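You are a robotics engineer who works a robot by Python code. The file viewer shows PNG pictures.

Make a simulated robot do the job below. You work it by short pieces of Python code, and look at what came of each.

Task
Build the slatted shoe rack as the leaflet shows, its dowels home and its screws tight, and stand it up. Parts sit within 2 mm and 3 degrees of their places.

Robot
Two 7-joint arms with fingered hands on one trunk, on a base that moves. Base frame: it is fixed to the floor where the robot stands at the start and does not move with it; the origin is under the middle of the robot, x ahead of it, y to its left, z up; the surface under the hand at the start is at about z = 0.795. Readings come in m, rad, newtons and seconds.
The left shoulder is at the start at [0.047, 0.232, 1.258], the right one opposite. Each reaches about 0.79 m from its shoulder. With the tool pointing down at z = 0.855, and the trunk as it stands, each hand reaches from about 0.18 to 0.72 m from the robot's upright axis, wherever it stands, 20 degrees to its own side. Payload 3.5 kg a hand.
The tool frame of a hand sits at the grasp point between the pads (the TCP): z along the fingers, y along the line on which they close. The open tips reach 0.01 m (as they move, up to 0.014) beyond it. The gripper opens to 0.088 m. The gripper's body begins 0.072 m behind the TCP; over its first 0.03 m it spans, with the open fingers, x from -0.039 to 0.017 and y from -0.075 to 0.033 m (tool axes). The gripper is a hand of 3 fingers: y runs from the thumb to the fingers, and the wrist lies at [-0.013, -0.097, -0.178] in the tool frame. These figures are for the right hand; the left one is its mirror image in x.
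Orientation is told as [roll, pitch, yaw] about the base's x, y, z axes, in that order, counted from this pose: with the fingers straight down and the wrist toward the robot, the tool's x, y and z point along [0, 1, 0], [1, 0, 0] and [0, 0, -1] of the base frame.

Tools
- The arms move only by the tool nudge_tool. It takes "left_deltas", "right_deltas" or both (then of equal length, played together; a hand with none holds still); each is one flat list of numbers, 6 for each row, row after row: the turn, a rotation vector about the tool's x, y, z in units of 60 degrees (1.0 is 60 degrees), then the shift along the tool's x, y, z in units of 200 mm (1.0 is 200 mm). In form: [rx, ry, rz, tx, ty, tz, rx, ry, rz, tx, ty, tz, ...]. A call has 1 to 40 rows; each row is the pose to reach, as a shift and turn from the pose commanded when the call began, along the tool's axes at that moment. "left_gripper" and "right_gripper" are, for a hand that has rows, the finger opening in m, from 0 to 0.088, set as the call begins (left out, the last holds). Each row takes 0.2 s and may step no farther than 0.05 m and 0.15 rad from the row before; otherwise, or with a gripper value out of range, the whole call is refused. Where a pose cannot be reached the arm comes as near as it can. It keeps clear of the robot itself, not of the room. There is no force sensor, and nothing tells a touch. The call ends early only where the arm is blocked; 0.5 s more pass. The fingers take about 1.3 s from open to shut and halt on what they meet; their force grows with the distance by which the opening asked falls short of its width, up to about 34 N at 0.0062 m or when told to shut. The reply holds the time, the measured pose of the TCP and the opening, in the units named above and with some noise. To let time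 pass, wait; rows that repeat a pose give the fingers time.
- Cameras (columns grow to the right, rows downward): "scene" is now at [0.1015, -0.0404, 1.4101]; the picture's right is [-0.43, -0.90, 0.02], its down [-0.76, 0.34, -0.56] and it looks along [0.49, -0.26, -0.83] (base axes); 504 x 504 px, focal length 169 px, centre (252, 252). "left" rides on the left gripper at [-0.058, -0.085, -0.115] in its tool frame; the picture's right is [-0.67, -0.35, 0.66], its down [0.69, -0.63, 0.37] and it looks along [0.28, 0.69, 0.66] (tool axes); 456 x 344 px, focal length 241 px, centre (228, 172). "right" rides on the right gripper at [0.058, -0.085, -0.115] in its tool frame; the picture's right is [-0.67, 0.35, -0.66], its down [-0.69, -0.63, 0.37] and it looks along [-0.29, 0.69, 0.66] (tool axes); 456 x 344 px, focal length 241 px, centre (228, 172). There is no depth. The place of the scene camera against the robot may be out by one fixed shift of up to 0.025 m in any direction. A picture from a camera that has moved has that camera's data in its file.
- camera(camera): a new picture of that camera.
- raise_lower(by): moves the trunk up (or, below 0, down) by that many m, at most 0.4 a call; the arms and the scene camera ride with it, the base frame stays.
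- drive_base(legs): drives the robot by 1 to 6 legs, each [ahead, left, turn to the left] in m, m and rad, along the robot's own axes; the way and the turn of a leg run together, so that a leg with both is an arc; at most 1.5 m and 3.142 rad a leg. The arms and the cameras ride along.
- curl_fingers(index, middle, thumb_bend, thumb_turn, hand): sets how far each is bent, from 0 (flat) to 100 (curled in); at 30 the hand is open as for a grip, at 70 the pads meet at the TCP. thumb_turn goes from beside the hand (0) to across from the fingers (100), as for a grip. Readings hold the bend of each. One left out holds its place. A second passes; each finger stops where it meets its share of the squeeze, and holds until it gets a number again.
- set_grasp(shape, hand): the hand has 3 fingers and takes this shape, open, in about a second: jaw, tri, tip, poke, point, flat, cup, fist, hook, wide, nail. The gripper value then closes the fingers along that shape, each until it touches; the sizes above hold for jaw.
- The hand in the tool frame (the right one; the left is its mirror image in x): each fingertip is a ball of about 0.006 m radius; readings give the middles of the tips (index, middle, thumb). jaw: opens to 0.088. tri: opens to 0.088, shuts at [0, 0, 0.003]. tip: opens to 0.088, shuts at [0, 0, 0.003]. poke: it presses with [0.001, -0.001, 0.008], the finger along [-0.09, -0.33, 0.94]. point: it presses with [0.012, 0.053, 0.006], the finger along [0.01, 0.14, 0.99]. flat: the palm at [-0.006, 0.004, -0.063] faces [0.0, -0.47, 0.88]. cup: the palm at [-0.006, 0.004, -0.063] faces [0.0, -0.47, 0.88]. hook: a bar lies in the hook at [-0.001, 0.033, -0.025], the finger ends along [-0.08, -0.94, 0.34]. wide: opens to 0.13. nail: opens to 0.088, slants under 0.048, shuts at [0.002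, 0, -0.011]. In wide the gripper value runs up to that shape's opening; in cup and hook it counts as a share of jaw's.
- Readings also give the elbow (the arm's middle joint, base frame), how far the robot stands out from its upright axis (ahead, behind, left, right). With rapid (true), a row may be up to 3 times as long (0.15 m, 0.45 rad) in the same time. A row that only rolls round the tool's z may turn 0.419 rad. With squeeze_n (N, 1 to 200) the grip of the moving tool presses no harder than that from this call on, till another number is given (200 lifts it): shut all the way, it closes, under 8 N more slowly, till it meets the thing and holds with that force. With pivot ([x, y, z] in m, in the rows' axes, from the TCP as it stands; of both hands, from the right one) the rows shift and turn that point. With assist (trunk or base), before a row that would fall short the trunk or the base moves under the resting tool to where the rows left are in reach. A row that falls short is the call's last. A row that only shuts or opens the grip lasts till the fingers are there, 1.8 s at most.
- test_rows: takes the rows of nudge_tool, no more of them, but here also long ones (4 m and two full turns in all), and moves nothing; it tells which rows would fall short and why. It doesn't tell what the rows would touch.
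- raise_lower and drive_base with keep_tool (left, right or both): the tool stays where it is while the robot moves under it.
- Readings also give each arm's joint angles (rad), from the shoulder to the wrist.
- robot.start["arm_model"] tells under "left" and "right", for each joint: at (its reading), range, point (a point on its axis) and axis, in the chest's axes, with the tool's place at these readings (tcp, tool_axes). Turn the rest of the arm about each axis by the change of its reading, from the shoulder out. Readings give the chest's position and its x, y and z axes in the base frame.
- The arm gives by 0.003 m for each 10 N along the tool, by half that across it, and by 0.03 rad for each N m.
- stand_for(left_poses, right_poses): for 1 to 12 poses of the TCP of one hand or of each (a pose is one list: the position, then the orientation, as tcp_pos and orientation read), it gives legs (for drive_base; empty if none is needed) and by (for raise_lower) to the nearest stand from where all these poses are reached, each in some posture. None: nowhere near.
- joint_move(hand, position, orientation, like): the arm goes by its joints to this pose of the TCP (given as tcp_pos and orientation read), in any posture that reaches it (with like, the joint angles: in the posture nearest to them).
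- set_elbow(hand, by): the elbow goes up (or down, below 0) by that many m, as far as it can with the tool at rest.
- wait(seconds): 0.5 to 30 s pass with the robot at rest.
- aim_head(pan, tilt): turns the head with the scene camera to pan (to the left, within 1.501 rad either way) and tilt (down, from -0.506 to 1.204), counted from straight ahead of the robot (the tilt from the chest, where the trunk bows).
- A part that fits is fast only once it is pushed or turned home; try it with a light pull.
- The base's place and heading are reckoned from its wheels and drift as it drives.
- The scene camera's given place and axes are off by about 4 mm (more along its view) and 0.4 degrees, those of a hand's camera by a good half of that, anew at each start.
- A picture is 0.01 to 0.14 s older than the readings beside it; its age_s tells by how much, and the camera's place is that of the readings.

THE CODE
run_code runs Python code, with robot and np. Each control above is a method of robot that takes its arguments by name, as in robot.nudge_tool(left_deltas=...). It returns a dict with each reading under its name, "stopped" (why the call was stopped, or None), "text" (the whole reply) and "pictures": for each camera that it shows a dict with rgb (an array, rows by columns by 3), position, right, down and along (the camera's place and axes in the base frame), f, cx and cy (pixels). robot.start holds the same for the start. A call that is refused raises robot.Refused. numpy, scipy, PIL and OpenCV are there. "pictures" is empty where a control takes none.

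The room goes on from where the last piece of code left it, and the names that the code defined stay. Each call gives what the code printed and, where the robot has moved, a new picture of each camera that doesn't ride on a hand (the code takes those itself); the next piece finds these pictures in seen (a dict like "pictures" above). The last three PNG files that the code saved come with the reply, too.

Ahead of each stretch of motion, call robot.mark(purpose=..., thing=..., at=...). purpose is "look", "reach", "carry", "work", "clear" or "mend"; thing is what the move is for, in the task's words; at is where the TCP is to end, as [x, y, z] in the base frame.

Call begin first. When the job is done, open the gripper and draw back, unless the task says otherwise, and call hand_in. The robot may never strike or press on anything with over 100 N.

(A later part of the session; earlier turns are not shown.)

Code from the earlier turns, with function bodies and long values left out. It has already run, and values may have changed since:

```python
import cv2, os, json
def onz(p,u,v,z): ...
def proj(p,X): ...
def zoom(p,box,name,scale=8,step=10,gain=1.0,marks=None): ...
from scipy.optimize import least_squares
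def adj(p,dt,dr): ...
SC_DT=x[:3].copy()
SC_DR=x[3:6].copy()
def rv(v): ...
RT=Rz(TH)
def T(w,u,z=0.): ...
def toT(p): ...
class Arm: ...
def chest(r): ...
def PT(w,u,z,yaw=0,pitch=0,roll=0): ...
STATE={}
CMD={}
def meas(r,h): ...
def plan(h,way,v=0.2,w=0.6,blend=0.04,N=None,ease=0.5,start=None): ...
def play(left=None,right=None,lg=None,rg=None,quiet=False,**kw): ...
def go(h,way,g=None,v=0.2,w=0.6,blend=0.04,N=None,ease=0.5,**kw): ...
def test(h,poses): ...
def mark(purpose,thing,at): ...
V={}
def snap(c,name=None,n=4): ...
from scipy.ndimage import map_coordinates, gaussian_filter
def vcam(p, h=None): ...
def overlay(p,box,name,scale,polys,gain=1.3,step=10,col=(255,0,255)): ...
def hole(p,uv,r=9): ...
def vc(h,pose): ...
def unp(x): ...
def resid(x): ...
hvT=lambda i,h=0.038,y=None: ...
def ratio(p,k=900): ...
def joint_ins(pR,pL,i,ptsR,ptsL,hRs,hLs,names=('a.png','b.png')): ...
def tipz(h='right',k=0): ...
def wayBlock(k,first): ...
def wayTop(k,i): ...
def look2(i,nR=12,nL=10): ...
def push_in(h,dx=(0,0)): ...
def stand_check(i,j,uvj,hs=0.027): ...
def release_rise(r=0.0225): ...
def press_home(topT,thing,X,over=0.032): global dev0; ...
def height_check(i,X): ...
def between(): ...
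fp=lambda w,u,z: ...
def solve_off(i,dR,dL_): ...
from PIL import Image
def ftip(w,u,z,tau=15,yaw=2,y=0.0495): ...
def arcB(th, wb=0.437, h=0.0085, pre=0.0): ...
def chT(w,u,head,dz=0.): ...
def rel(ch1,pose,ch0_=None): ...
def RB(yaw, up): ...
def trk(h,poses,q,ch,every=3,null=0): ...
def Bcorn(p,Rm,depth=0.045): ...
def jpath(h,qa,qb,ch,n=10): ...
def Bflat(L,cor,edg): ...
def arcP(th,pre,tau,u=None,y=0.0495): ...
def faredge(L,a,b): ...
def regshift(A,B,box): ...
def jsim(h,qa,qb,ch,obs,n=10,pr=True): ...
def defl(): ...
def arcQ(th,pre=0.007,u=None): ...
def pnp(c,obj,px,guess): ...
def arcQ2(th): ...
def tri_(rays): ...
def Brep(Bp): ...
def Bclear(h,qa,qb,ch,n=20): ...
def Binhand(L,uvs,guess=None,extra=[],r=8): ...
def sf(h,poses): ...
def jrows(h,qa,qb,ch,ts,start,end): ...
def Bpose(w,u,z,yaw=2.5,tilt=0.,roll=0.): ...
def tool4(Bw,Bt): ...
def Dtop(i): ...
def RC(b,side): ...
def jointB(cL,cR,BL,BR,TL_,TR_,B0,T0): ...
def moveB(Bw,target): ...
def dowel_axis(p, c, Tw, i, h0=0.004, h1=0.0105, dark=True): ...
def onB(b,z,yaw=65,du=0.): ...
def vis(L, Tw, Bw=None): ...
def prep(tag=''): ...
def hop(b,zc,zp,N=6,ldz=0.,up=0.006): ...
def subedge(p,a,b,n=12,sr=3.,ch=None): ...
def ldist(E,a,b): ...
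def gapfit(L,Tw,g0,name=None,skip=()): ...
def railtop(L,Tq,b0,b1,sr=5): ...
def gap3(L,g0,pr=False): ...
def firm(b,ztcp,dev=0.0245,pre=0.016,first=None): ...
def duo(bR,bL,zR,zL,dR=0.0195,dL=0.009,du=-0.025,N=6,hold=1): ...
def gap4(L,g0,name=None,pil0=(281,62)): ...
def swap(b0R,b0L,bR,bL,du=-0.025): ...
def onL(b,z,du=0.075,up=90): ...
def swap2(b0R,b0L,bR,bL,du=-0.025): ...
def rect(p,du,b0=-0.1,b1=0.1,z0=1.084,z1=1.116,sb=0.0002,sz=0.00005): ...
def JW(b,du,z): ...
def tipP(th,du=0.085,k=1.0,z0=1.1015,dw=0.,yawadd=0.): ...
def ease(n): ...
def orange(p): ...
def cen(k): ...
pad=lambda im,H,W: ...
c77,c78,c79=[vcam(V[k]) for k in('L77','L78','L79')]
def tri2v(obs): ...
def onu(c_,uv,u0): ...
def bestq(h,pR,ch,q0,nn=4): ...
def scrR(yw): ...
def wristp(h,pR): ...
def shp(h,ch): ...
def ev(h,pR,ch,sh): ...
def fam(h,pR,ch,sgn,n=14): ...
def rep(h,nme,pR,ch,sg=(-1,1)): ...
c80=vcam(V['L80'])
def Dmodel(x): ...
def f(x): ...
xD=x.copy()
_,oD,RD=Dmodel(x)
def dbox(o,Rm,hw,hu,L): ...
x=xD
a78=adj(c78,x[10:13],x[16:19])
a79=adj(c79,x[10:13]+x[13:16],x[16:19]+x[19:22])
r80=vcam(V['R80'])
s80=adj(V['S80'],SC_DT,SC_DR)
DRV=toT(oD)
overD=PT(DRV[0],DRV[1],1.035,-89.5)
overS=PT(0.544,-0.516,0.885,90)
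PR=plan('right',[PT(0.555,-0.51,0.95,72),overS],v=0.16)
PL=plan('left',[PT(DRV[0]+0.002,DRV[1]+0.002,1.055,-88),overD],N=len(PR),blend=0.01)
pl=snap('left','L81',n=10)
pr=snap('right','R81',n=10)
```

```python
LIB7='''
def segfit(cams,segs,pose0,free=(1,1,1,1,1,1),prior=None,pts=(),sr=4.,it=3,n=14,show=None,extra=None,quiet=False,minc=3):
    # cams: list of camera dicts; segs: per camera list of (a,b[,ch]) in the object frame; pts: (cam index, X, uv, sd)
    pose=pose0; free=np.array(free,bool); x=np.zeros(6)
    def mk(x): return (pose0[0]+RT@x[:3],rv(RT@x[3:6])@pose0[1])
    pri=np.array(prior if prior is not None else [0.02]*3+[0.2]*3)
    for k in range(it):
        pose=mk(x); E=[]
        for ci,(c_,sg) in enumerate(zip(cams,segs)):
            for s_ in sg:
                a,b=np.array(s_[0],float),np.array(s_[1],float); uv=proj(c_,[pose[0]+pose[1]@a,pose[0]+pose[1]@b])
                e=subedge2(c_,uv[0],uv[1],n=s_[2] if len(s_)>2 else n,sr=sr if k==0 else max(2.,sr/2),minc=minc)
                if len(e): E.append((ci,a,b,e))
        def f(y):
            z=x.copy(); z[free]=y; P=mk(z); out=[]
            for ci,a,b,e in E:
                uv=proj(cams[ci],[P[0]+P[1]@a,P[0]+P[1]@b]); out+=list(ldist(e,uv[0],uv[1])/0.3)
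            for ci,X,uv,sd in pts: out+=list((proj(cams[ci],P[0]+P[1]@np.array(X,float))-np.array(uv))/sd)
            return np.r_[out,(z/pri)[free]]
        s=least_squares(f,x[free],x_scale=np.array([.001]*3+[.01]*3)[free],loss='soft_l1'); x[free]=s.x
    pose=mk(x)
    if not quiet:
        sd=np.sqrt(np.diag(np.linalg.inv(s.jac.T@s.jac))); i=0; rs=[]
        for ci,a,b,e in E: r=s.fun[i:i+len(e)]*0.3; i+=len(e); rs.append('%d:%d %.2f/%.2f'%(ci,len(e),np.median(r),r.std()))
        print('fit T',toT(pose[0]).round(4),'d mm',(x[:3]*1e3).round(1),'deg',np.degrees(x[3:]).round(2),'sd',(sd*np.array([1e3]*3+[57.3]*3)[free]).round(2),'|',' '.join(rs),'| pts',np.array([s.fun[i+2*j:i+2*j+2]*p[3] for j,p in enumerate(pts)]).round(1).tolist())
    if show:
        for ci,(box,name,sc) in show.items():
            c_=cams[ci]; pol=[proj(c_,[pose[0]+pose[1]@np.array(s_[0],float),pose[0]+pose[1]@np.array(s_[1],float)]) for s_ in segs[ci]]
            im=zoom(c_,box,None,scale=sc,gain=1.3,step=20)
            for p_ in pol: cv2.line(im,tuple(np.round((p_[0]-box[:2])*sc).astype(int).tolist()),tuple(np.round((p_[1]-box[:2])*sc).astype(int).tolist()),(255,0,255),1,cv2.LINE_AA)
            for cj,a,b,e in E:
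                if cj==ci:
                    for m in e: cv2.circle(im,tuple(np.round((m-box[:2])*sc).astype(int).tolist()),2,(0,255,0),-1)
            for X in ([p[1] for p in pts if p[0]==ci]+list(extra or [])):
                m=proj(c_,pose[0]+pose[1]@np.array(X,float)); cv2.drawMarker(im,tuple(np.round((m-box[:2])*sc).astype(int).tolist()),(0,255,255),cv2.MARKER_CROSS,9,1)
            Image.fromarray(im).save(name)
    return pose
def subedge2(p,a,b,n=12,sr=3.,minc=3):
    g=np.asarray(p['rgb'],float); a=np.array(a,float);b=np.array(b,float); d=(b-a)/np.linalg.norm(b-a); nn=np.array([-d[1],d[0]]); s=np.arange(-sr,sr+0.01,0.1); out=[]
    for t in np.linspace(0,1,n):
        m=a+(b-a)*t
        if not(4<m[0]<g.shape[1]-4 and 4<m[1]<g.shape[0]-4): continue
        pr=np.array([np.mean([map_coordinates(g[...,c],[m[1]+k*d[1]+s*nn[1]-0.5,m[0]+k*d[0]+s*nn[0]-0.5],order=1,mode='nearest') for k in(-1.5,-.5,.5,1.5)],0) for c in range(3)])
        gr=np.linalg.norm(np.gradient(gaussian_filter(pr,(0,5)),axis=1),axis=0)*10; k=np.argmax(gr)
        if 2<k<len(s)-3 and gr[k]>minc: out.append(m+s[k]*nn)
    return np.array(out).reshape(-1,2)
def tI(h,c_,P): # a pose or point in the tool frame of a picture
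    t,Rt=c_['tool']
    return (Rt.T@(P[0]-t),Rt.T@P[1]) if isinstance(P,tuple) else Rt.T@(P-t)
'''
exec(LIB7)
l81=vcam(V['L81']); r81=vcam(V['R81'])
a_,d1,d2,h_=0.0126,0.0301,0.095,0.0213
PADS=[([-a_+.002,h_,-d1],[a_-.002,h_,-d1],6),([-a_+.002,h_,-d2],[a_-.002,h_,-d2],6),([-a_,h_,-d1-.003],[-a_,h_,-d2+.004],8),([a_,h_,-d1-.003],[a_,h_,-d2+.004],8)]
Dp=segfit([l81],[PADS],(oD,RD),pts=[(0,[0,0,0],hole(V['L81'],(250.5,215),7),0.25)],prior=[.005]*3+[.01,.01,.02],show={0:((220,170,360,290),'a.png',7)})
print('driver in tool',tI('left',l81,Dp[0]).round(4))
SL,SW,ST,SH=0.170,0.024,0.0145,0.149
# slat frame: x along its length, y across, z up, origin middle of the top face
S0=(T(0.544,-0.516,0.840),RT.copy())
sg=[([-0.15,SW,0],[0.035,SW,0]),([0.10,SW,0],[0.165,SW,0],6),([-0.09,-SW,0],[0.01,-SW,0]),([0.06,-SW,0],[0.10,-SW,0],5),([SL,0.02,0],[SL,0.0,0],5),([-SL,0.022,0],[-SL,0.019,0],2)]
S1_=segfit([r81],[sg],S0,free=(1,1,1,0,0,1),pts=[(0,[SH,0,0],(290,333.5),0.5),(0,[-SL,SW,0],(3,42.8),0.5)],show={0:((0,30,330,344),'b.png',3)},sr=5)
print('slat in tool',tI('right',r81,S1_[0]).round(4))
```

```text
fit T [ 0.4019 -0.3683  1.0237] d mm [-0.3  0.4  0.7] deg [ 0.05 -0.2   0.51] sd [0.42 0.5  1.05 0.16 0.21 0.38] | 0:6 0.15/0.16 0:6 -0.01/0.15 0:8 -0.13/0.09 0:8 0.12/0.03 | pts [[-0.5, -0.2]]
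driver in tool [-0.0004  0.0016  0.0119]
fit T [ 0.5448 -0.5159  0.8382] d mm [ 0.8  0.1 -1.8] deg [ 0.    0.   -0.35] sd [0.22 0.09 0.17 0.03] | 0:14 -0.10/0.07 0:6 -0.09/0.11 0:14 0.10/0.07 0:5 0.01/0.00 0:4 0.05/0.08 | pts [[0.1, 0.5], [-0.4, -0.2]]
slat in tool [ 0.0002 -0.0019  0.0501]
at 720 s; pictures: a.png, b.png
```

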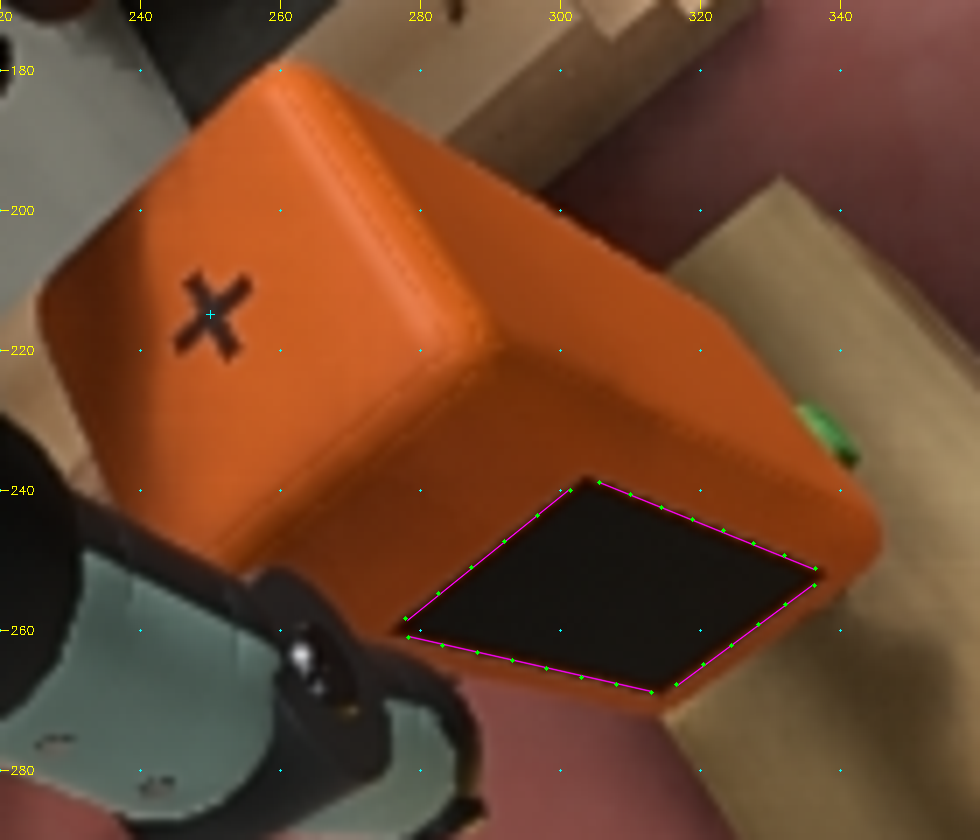

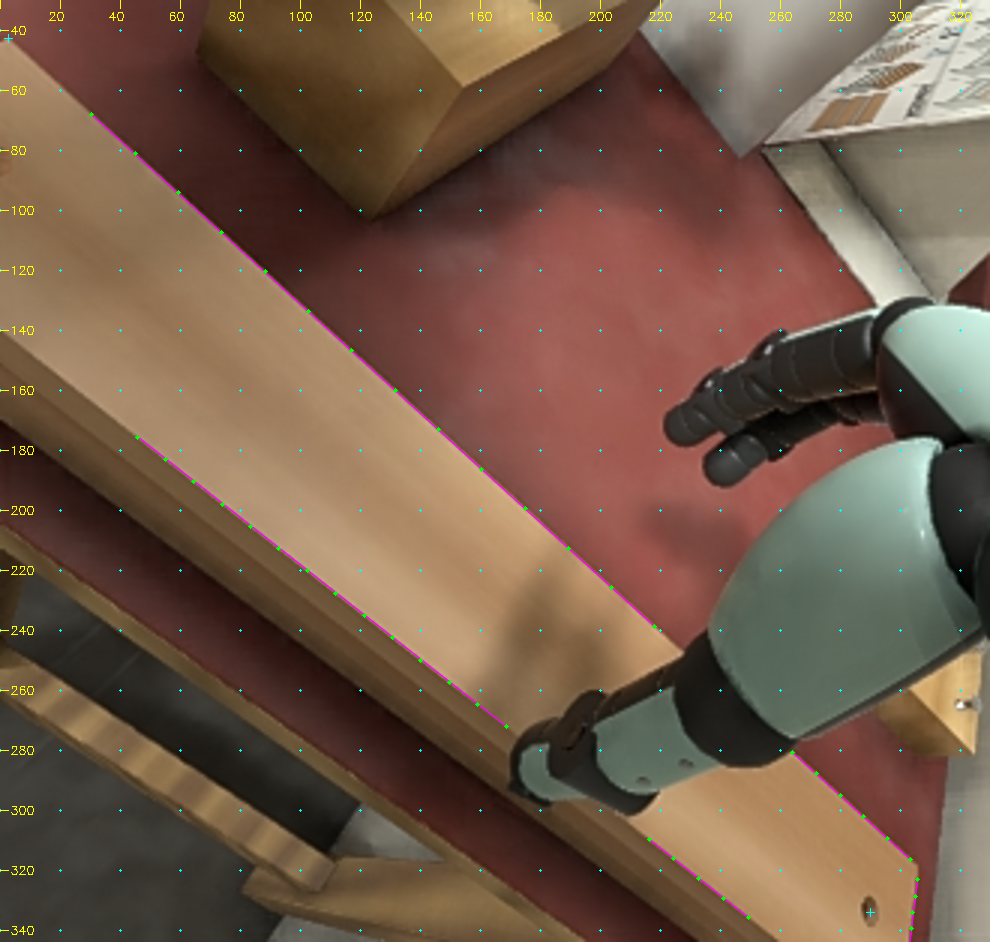

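```python
ST=0.014
cT_=vc('right',(np.zeros(3),np.eye(3)))
def toolview(off,dz):
    # tool axes: x left, y forward, z down; slat top at z=-0.004
    pol=[np.array([[off+SL,SW,-0.004],[off-SL,SW,-0.004],[off-SL,-SW,-0.004],[off+SL-0.03,-SW,-0.004]])]
    for sx in(-1,1):
        xx=off+sx*SH; pol.append(np.array([[xx-0.009,-0.027,0.010+dz],[xx-0.009,0.163,0.010+dz],[xx+0.009,0.163,0.010+dz],[xx+0.009,-0.027,0.010+dz]]))
        for yy in(0,0.068,0.136): pol.append(np.array([[xx+0.002*np.cos(a),yy+0.002*np.sin(a),(0.010+dz if yy else -0.004)] for a in np.linspace(0,6.3,9)]))
    return [proj(cT_,p_) for p_ in pol]
im=np.clip(V['R81']['rgb']*1.2,0,255).astype(np.uint8); im=np.array(Image.fromarray(im).resize((1368,1032)))
for off,dz,col in((0.0,0.03,(255,0,255)),(0.015,0.0,(0,255,255))):
    for p_ in toolview(off,dz): cv2.polylines(im,[np.round(np.clip(p_,-2000,2000)*3).astype(np.int32)],False,col,1,cv2.LINE_AA)
Image.fromarray(im).save('a.png')
```

```text
at 720 s; pictures: a.png
```

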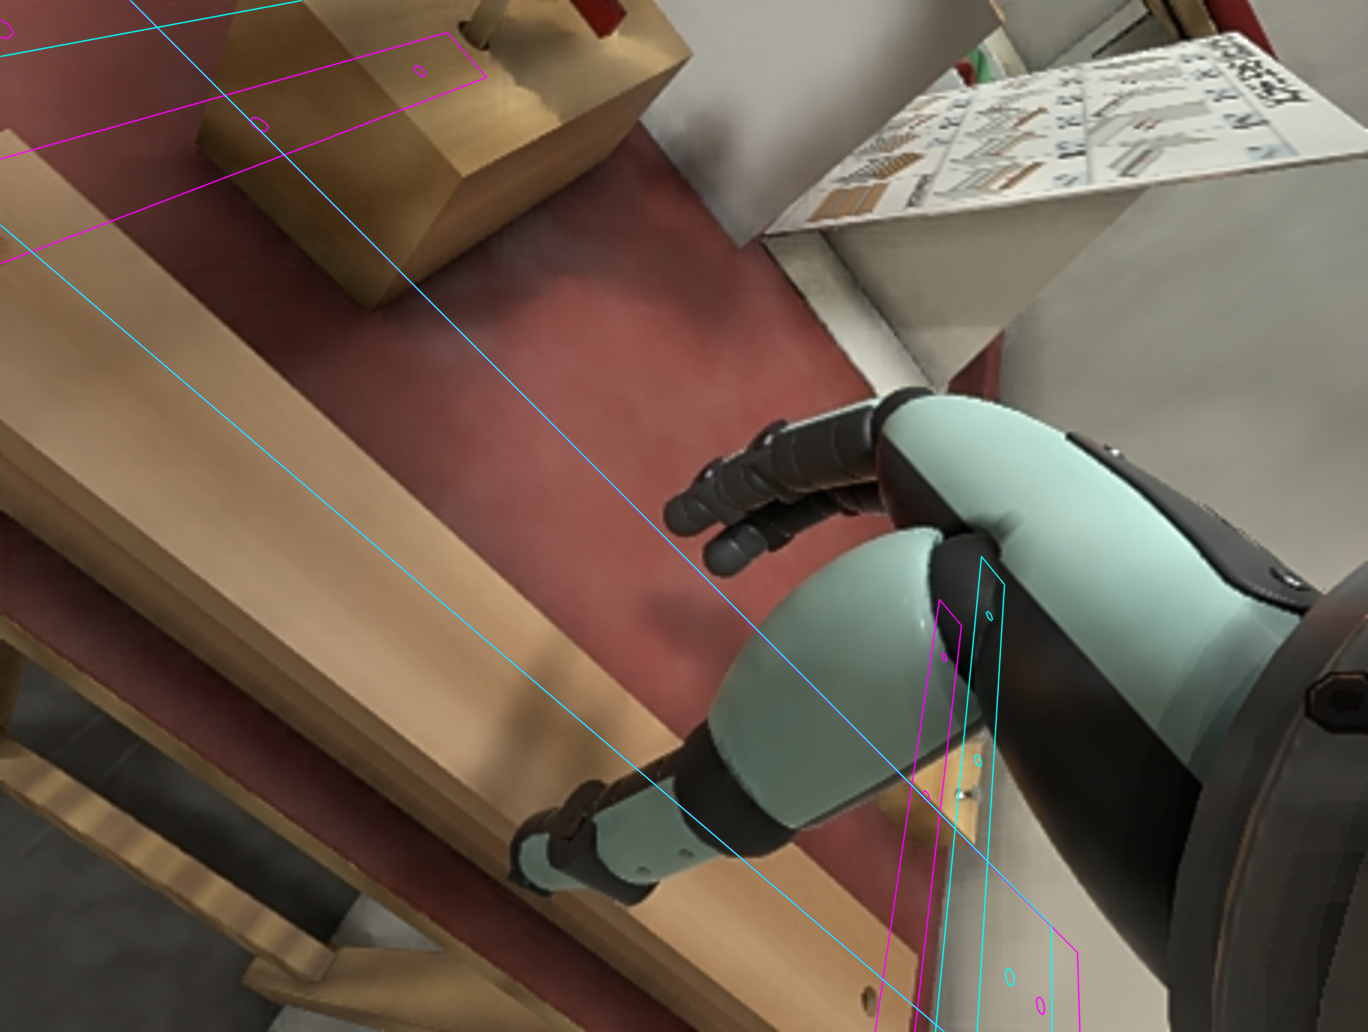

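```python
gD=PT(0.4018,-0.3703,0.978,-89.3); gS=PT(0.549,-0.5178,0.8312,89.5)
PL=plan('left',[gD],N=5); PR=plan('right',[gS],N=5)
mark('reach','power driver (left hand) and first slat (right hand)',gD[0])
play(left=PL,right=PR)
pl=snap('left','L82',n=8); pr=snap('right','R82',n=8)
l82=vcam(pl); r82=vcam(pr)
sg=[([-0.12,SW,0],[-0.01,SW,0]),([0.10,SW,0],[0.165,SW,0],6),([-0.10,-SW,0],[-0.02,-SW,0]),([0.06,-SW,0],[0.10,-SW,0],5),([SL,0.02,0],[SL,0.005,0],5)]
S2_=segfit([r82],[sg],S1_,free=(1,1,1,0,0,1),show={0:((0,0,456,344),'b.png',3)},sr=5,extra=[[SH,0,0]])
print('slat in tool',tI('right',r82,S2_[0]).round(4))
Image.fromarray(np.clip(pl['rgb']*1.2,0,255).astype(np.uint8)).resize((1368,1032),Image.BICUBIC).save('l.png')
print('driver in tool',tI('left',l82,Dp[0]).round(4))
```

```text
left t=721.3 T [ 0.4028 -0.3705  0.9777] rpy [ -0.1   0.1 -89.5] dev mm [ 1.  -0.2 -0.3] deg [ 0.06  0.12 -0.21] grip 0.0714 elb [ 0.32 -0.03  1.28] q [ 2.27  0.16 -1.81  1.43 -0.75  0.55  2.5 ] 
right t=721.3 T [ 0.5494 -0.516   0.8335] rpy [-0.1  0.3 89.8] dev mm [0.4 1.8 2.3] deg [-0.34 -0.06  0.27] grip 0.0714 elb [ 0.3  -0.66  1.13] q [ 1.01  1.48 -1.24  1.4   2.74 -1.23 -1.27] 
fit T [ 0.5437 -0.516   0.8375] d mm [-1.1 -0.  -0.7] deg [0.   0.   0.04] sd [0.43 0.12 0.17 0.03] | 0:14 -0.01/0.06 0:6 0.09/0.05 0:14 -0.01/0.05 0:5 -0.11/0.05 0:5 -0.06/0.12 | pts []
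slat in tool [ 0.0057  0.     -0.004 ]
driver in tool [-0.001  -0.0023 -0.046 ]
at 721 s; pictures: scene, b.png, l.png
```

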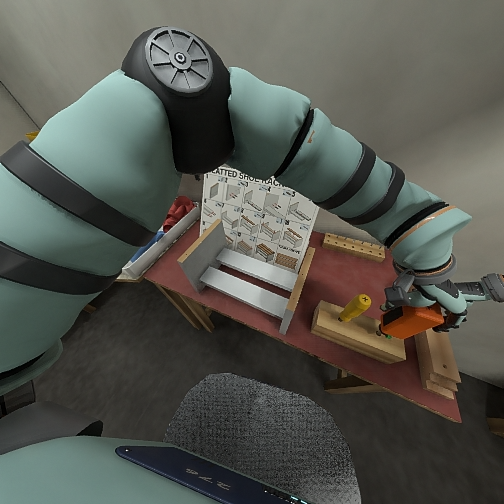

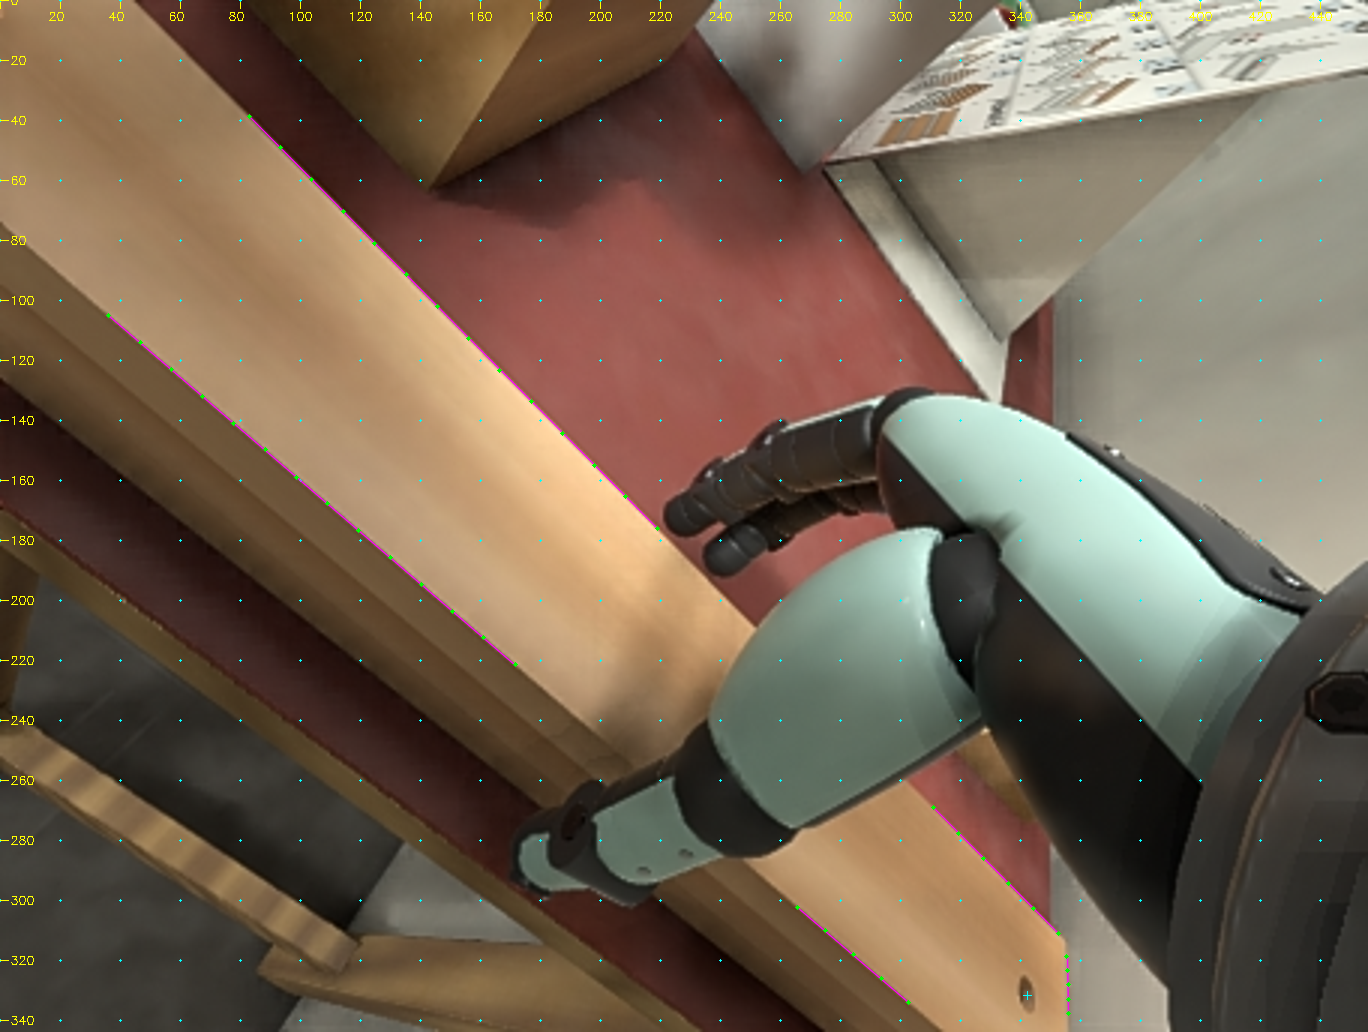

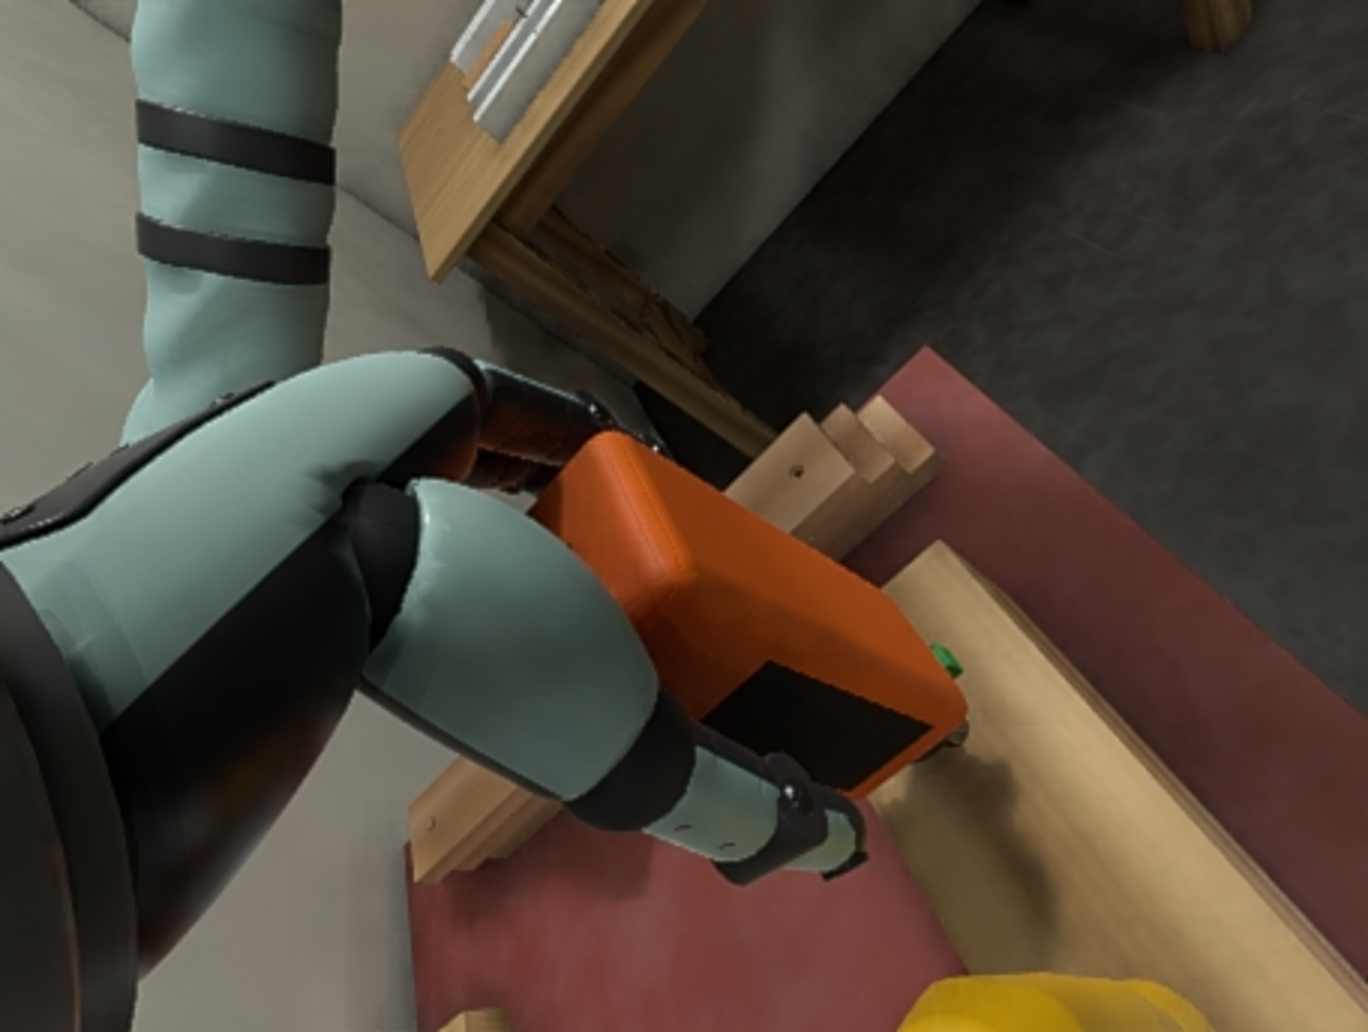

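```python
gD=PT(0.4010,-0.3683,0.978,-89.1)
play(left=[gD]*6,right=[gS]*6,lg=0.0,rg=0.0,squeeze_n=14)
print(STATE['left_fingertips'],STATE['right_fingertips'])
pl=snap('left','L83',n=8); pr=snap('right','R83',n=8); l83=vcam(pl); r83=vcam(pr)
sg=[([-0.12,SW,0],[-0.03,SW,0]),([0.10,SW,0],[0.165,SW,0],6),([-0.10,-SW,0],[-0.02,-SW,0]),([0.06,-SW,0],[0.10,-SW,0],5),([SL,0.02,0],[SL,0.005,0],5)]
S3_=segfit([r83],[sg],S2_,free=(1,1,1,0,1,1),show={0:((0,0,456,344),'b.png',3)},sr=5,extra=[[SH,0,0]])
print('slat in tool',tI('right',r83,S3_[0]).round(4))
Image.fromarray(np.clip(pl['rgb']*1.2,0,255).astype(np.uint8)).resize((1368,1032),Image.BICUBIC).save('l.png')
```

```text
left t=723.0 T [ 0.4003 -0.368   0.9772] rpy [ -0.2   0.1 -89.3] dev mm [-0.7  0.3 -0.8] deg [ 0.11  0.23 -0.24] grip 0.0386 elb [ 0.32 -0.02  1.28] q [ 2.28  0.16 -1.81  1.44 -0.75  0.54  2.51] 
right t=723.0 T [ 0.5495 -0.5163  0.8332] rpy [-0.1  0.3 89.8] dev mm [0.5 1.5 2. ] deg [-0.34 -0.06  0.27] grip 0.0425 elb [ 0.3  -0.66  1.13] q [ 1.01  1.48 -1.24  1.39  2.74 -1.23 -1.27] 
[[-0.0079, 0.0228, 0.0032], [0.0063, 0.0258, 0.0037], [-0.0003, -0.0295, 0.0025]] [[0.0069, 0.0265, 0.0026], [-0.0072, 0.0284, 0.0028], [0.0001, -0.0283, 0.0018]]
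fit T [ 0.5443 -0.517   0.8373] d mm [ 0.6 -1.1 -0.2] deg [0.   0.05 0.13] sd [1.06 0.13 0.2  0.13 0.1 ] | 0:14 -0.00/0.07 0:6 0.00/0.04 0:14 0.00/0.00 0:5 -0.00/0.00 0:5 -0.00/0.06 | pts []
slat in tool [ 0.0051 -0.0008 -0.0041]
at 723 s; pictures: scene, b.png, l.png
```

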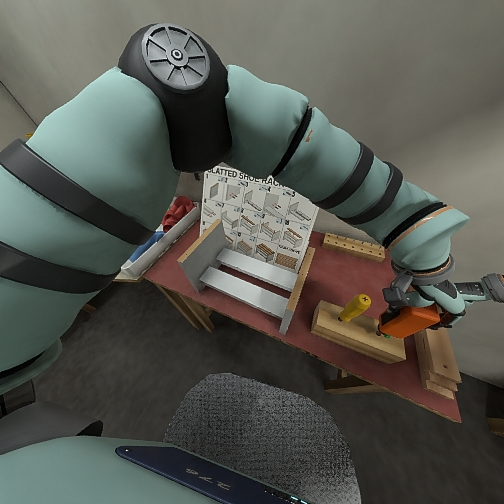

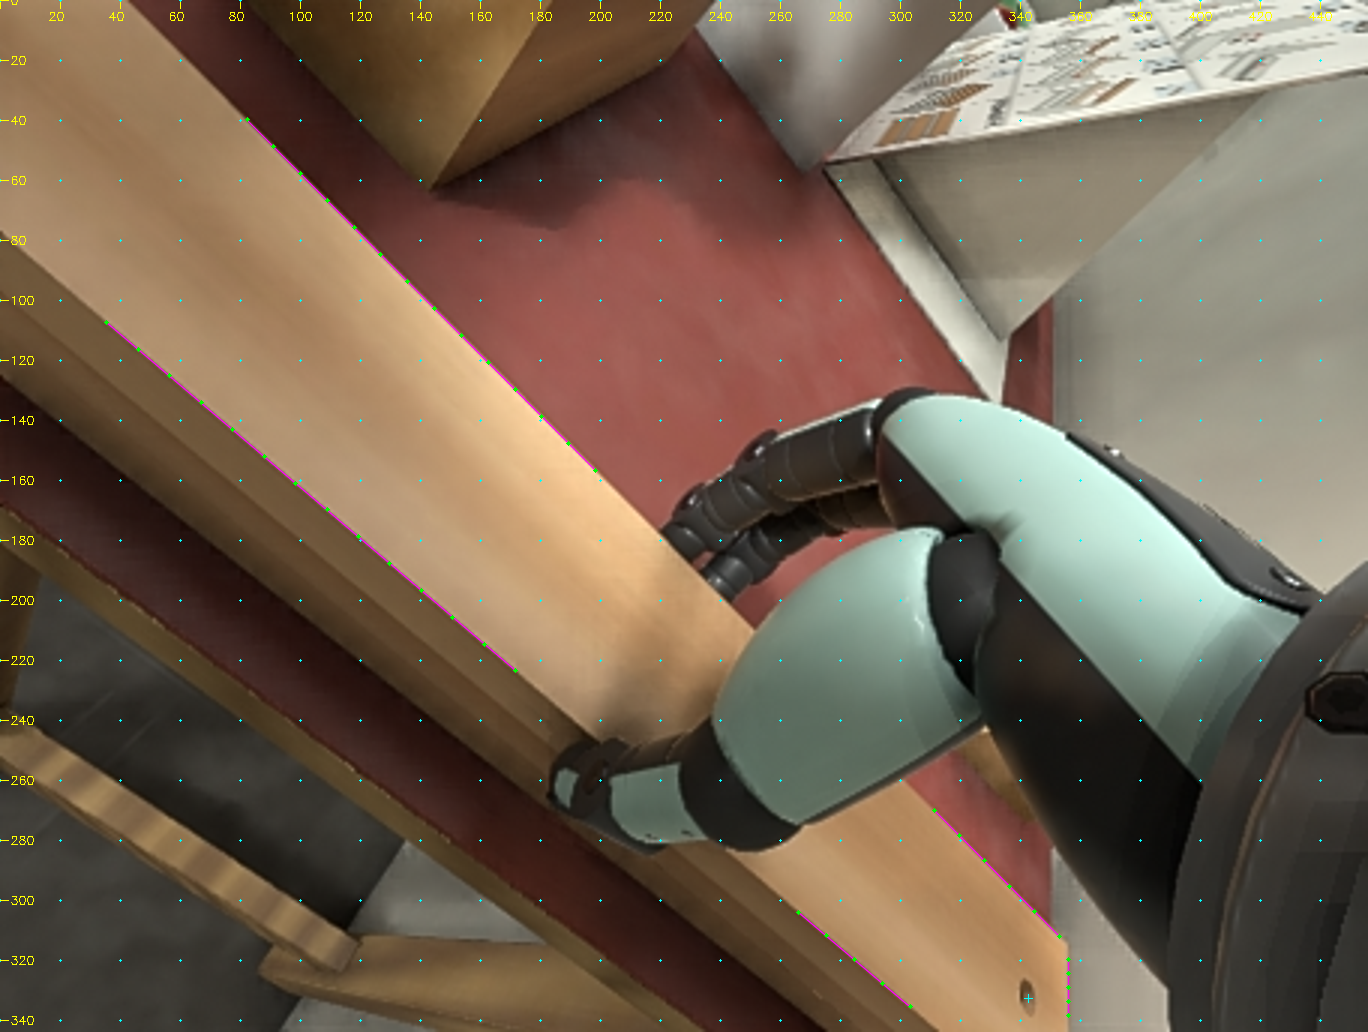

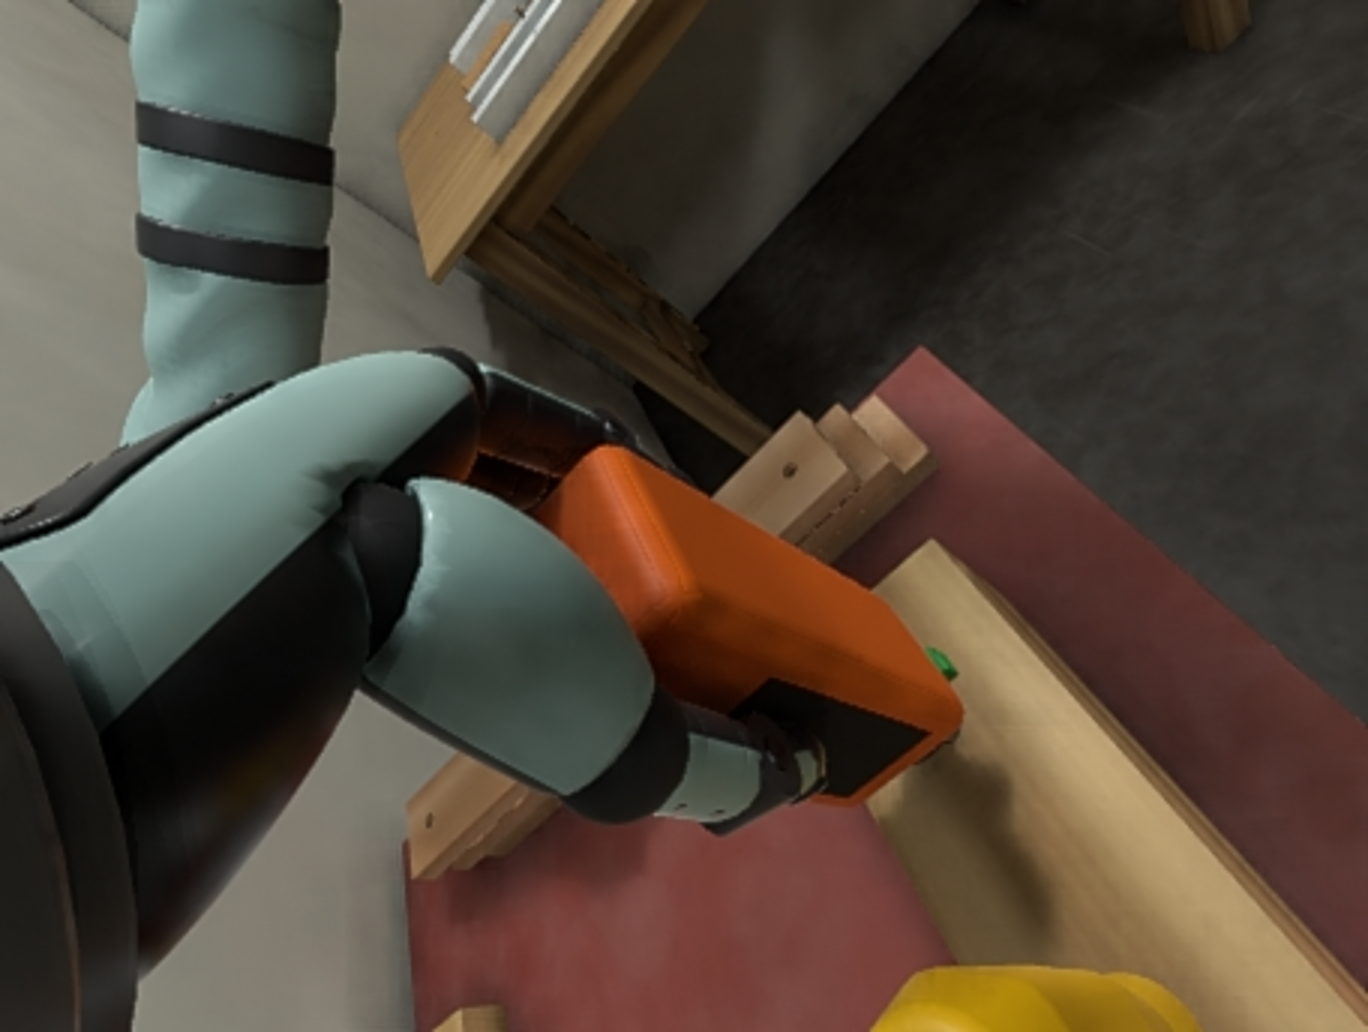

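```python
LIB8='''
DHW,DHU,DRR,DLEN=0.020,0.021,0.004,0.108
def silD(c_,pose,sx,sy,z0,z1):
    # silhouette line of a rounded long edge of the driver's body, in its own frame
    cc=pose[1].T@(np.array(c_['position'])-pose[0]); q=np.array([sx*(DHW-DRR),sy*(DHU-DRR)]); d=q-cc[:2]; D=np.linalg.norm(d); d/=D; n=np.array([-d[1],d[0]]); n*=np.sign(n@q)
    s=DRR/D; p=q+DRR*(n*np.sqrt(1-s*s)-d*s); return ([p[0],p[1],z0],[p[0],p[1],z1],10)
'''
exec(LIB8)
# body size from the picture taken above it
for k,(c_,P0) in {'81':(l81,Dp)}.items():
    for sx,sy in((-1,-1),(1,1)):
        s_=silD(c_,P0,sx,sy,-0.02,-0.09); uv=proj(c_,[P0[0]+P0[1]@np.array(s_[0]),P0[0]+P0[1]@np.array(s_[1])]); e=subedge2(c_,uv[0],uv[1],n=8,sr=4); print(sx,sy,ldist(e,uv[0],uv[1]).round(2))
PADS2=[([-a_+.002,h_,-d1],[-a_+0.008,h_,-d1],4),([-a_+.002,h_,-d2],[a_-.008,h_,-d2],6),([-a_,h_,-d1-.003],[-a_,h_,-d2+.004],10)]
D3=Dp
for it in range(2): D3=segfit([l83],[PADS2+[silD(l83,D3,-1,-1,-0.012,-0.09)]],D3,prior=[.005,.005,.001]+[.05,.05,.1],sr=7 if it==0 else 3,show={0:((170,130,340,290),'a.png',6)},extra=[[0,0,-0.2],[0,0,-0.164]])
ih=tI('left',l83,D3); print('top in tool',ih[0].round(4),'axis in tool',(-ih[1][:,2]).round(3),'axis T',toT(D3[1][:,2]).round(3),'yaw',np.degrees(np.arctan2(*toT(D3[1][:,0])[[1,0]])).round(1),'at block top',toT(D3[0]+D3[1]@np.array([0,0,-0.164])).round(4))
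```

```text
-1 -1 [-0.2 -0.2 -0.8 -0.8 -0.9 -0.9 -0.8 -0.9]
1 1 [ 0.3  1.6 -2.5 -1.4  2.4 -3.4 -3.4 -3.3]
fit T [ 0.4001 -0.3635  1.0232] d mm [-1.7  4.8 -0.5] deg [-1.61  0.08 -0.4 ] sd [0.36 0.75 1.06 0.23 0.17 0.31] | 0:4 -0.02/0.05 0:6 0.02/0.04 0:10 -0.01/0.10 0:10 -0.03/0.28 | pts []
fit T [ 0.4003 -0.3637  1.0229] d mm [ 0.1 -0.2 -0.3] deg [ 0.06  0.04 -0.06] sd [0.33 0.69 0.97 0.21 0.17 0.3 ] | 0:4 0.01/0.04 0:6 -0.01/0.04 0:10 0.01/0.10 0:10 -0.03/0.29 | pts []
top in tool [-0.0002 -0.0043 -0.0457] axis in tool [-0.001  0.032  0.999] axis T [0.004 0.031 0.999] yaw 0.5 at block top [ 0.3995 -0.3689  0.859 ]
at 723 s; pictures: a.png
```

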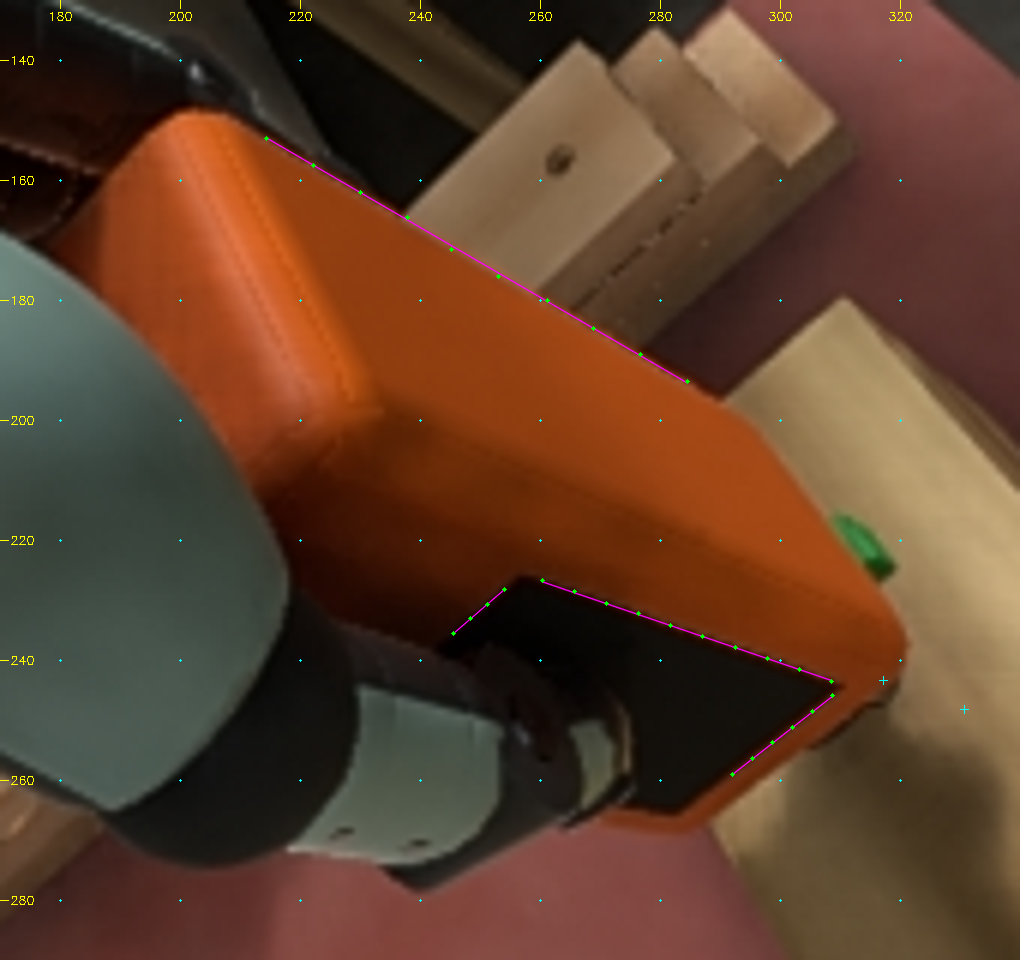

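```python
DH=tI('left',l83,D3)
def handD(top,yaw,DH_=None):
    # hand pose (measured frame) for the driver upright with its top at 'top'; yaw as the hand's
    DH_=DH_ or DH; Rd=RT@rv([0,0,np.radians(yaw+90)]); Rh=Rd@DH_[1].T; return (top-Rh@DH_[0],Rh)
def devof(h): 
    m=meas(STATE,h); return m[0]-CMD[h][0]
dL_=devof('left')
way=[handD(T(0.4003,-0.3675,1.035)-dL_,-89.5),handD(T(0.4005,-0.3688,1.055)-dL_,-89.5),handD(T(0.4005,-0.3688,1.105)-dL_,-89.5)]
mark('carry','power driver',way[-1][0])
go('left',way,v=0.07,blend=0.01)
print(STATE['left_fingertips'])
pl=snap('left','L84',n=10); l84=vcam(pl)
D4=(l84['tool'][0]+l84['tool'][1]@DH[0],l84['tool'][1]@DH[1])
for it in range(2): D4=segfit([l84],[PADS2+[silD(l84,D4,-1,-1,-0.012,-0.09)]],D4,prior=[.005,.005,.002]+[.05,.05,.1],sr=7 if it==0 else 3)
ih=tI('left',l84,D4); print('top in tool',ih[0].round(4),'axis in tool',(-ih[1][:,2]).round(3),'axis T',toT(D4[1][:,2]).round(3))
zoom(pl,(270,190,380,300),'a.png',scale=9,gain=1.4,marks=proj(l84,[D4[0]+D4[1]@np.array([0,0,-z]) for z in(0.18,0.2,0.22)]))
```

```text
left t=725.4 T [ 0.4017 -0.3697  1.0612] rpy [  0.3   1.9 -89.3] dev mm [0.3 2.2 1.2] deg [ 0.09 -0.25 -0.02] grip 0.0349 elb [ 0.3  -0.02  1.32] q [ 2.37  0.22 -1.69  1.37 -0.82  0.79  2.49] 
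[[-0.008, 0.022, 0.0035], [0.0083, 0.023, 0.0032], [0.0016, -0.0272, 0.0019]]
fit T [ 0.4021 -0.367   1.1073] d mm [ 0.8 -0.1  0.3] deg [ 0.25  0.64 -0.29] sd [0.53 1.05 1.57 0.33 0.23 0.44] | 0:4 0.01/0.11 0:6 -0.01/0.05 0:10 -0.02/0.10 0:10 0.02/0.22 | pts []
fit T [ 0.4021 -0.367   1.1073] d mm [-0.  0.  0.] deg [-0.01 -0.    0.02] sd [0.53 1.04 1.55 0.32 0.23 0.44] | 0:4 0.01/0.07 0:6 -0.01/0.05 0:10 -0.02/0.10 0:10 0.04/0.23 | pts []
top in tool [ 0.0006 -0.0042 -0.046 ] axis in tool [-0.012  0.028  1.   ] axis T [ 0.006 -0.005  1.   ]
at 725 s; pictures: scene, a.png
```

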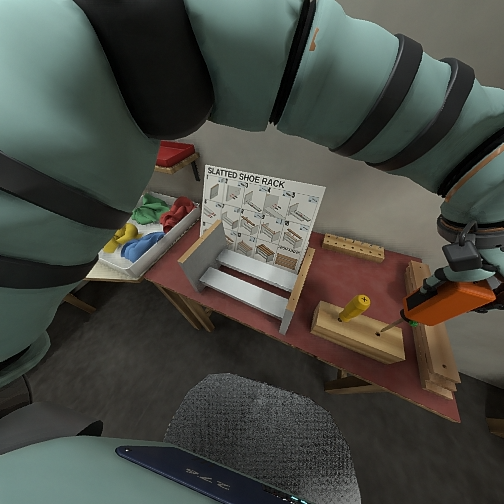

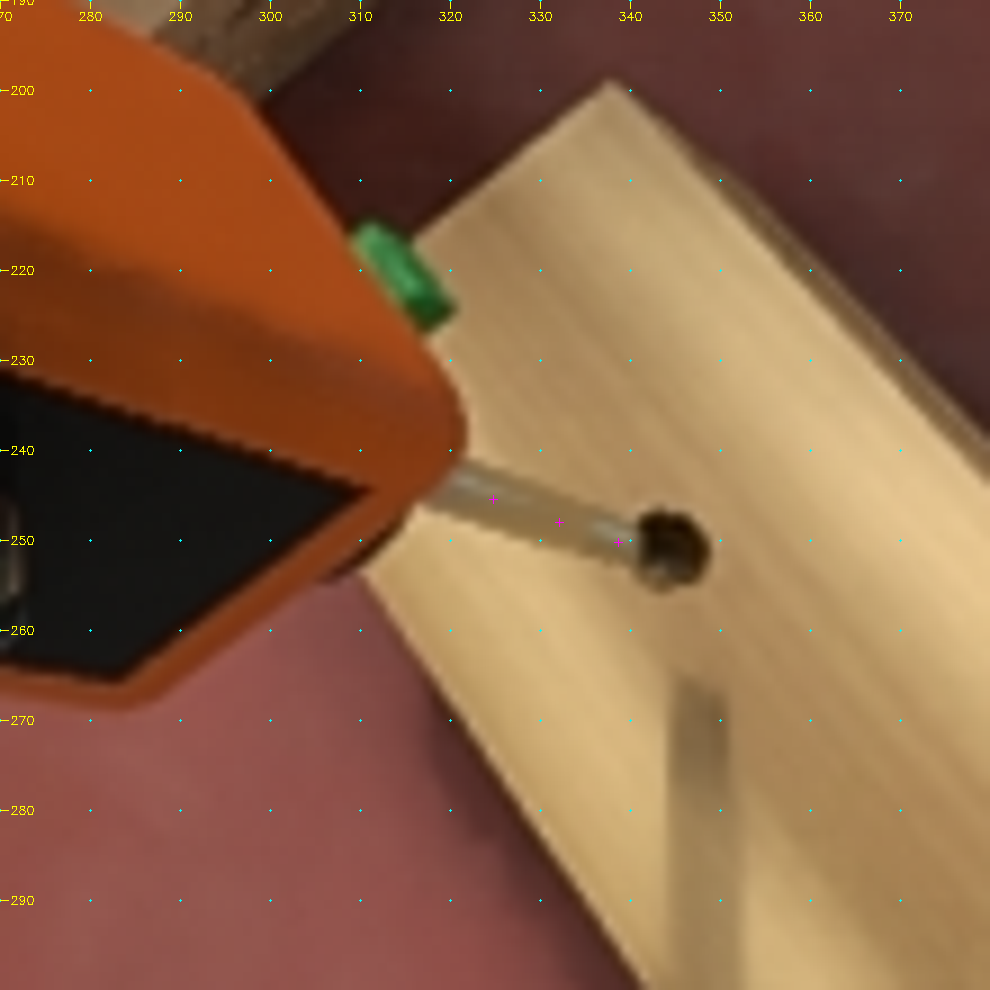

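```python
DH=ih
K0=(T(0.4325,-0.018,0.9655),RT@rv([0,0,np.radians(-2.2)]))
hB=[hole(V['L79'],uv,4) for uv in((378.5,191.3),(313.5,242),(259.5,284.5))]; print(hB)
sgL=[([-0.09,-0.158,0],[-0.0,-0.158,0]),([-0.09,-0.14,0],[0.09,-0.14,0]),([-0.095,-0.156,0],[-0.095,-0.142,0],4),([0.095,-0.156,0],[0.095,-0.142,0],4),([-0.095,-0.14,-0.01],[-0.095,-0.14,-0.16]),([-0.017,-0.13,-0.1123],[-0.017,-0.04,-0.1123]),([0.017,-0.13,-0.1123],[0.017,-0.04,-0.1123])]
K1=segfit([a79],[sgL],K0,free=(1,1,1,0,0,1),pts=[(0,[b,-0.149,0],uv,0.2) for b,uv in zip((-0.068,0,0.068),hB)],sr=4,show={0:((220,150,456,344),'a.png',5)})
print('yaw',np.degrees(np.arctan2(*toT(K1[1][:,0])[[1,0]])))
def KW(K,X): return K[0]+K[1]@np.array(X,float)
def rackpolys(K):
    pol=[]
    for s in(-1,1): pol.append(np.array([KW(K,[a,s*b,0]) for a,b in((-.095,.14),(.095,.14),(.095,.158),(-.095,.158),(-.095,.14))]))
    for s in(-1,1): pol.append(np.array([KW(K,[s*a,b,-0.1123]) for a,b in((.017,-.14),(.075,-.14),(.075,.14),(.017,.14),(.017,-.14))]))
    return pol
overlay(s80,(165,205,330,345),'b.png',7,[proj(s80,p_) for p_ in rackpolys(K1)],step=20)
```

```text
[array([378.6320426 , 191.54522183]), array([313.74257763, 242.48962387]), array([259.59933725, 284.68758729])]
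fit T [ 0.432  -0.0132  0.9667] d mm [-0.5  4.8  1.2] deg [ 0.    0.   -0.34] sd [0.12 0.08 0.17 0.04] | 0:14 0.05/0.08 0:14 -0.05/0.12 0:4 -0.07/0.02 0:4 0.00/0.06 0:14 0.08/0.16 0:11 -0.10/0.10 0:9 0.20/0.29 | pts [[-0.2, 0.1], [-0.0, -0.2], [-0.1, 0.0]]
yaw -2.5362650444497983
at 725 s; pictures: a.png, b.png
```

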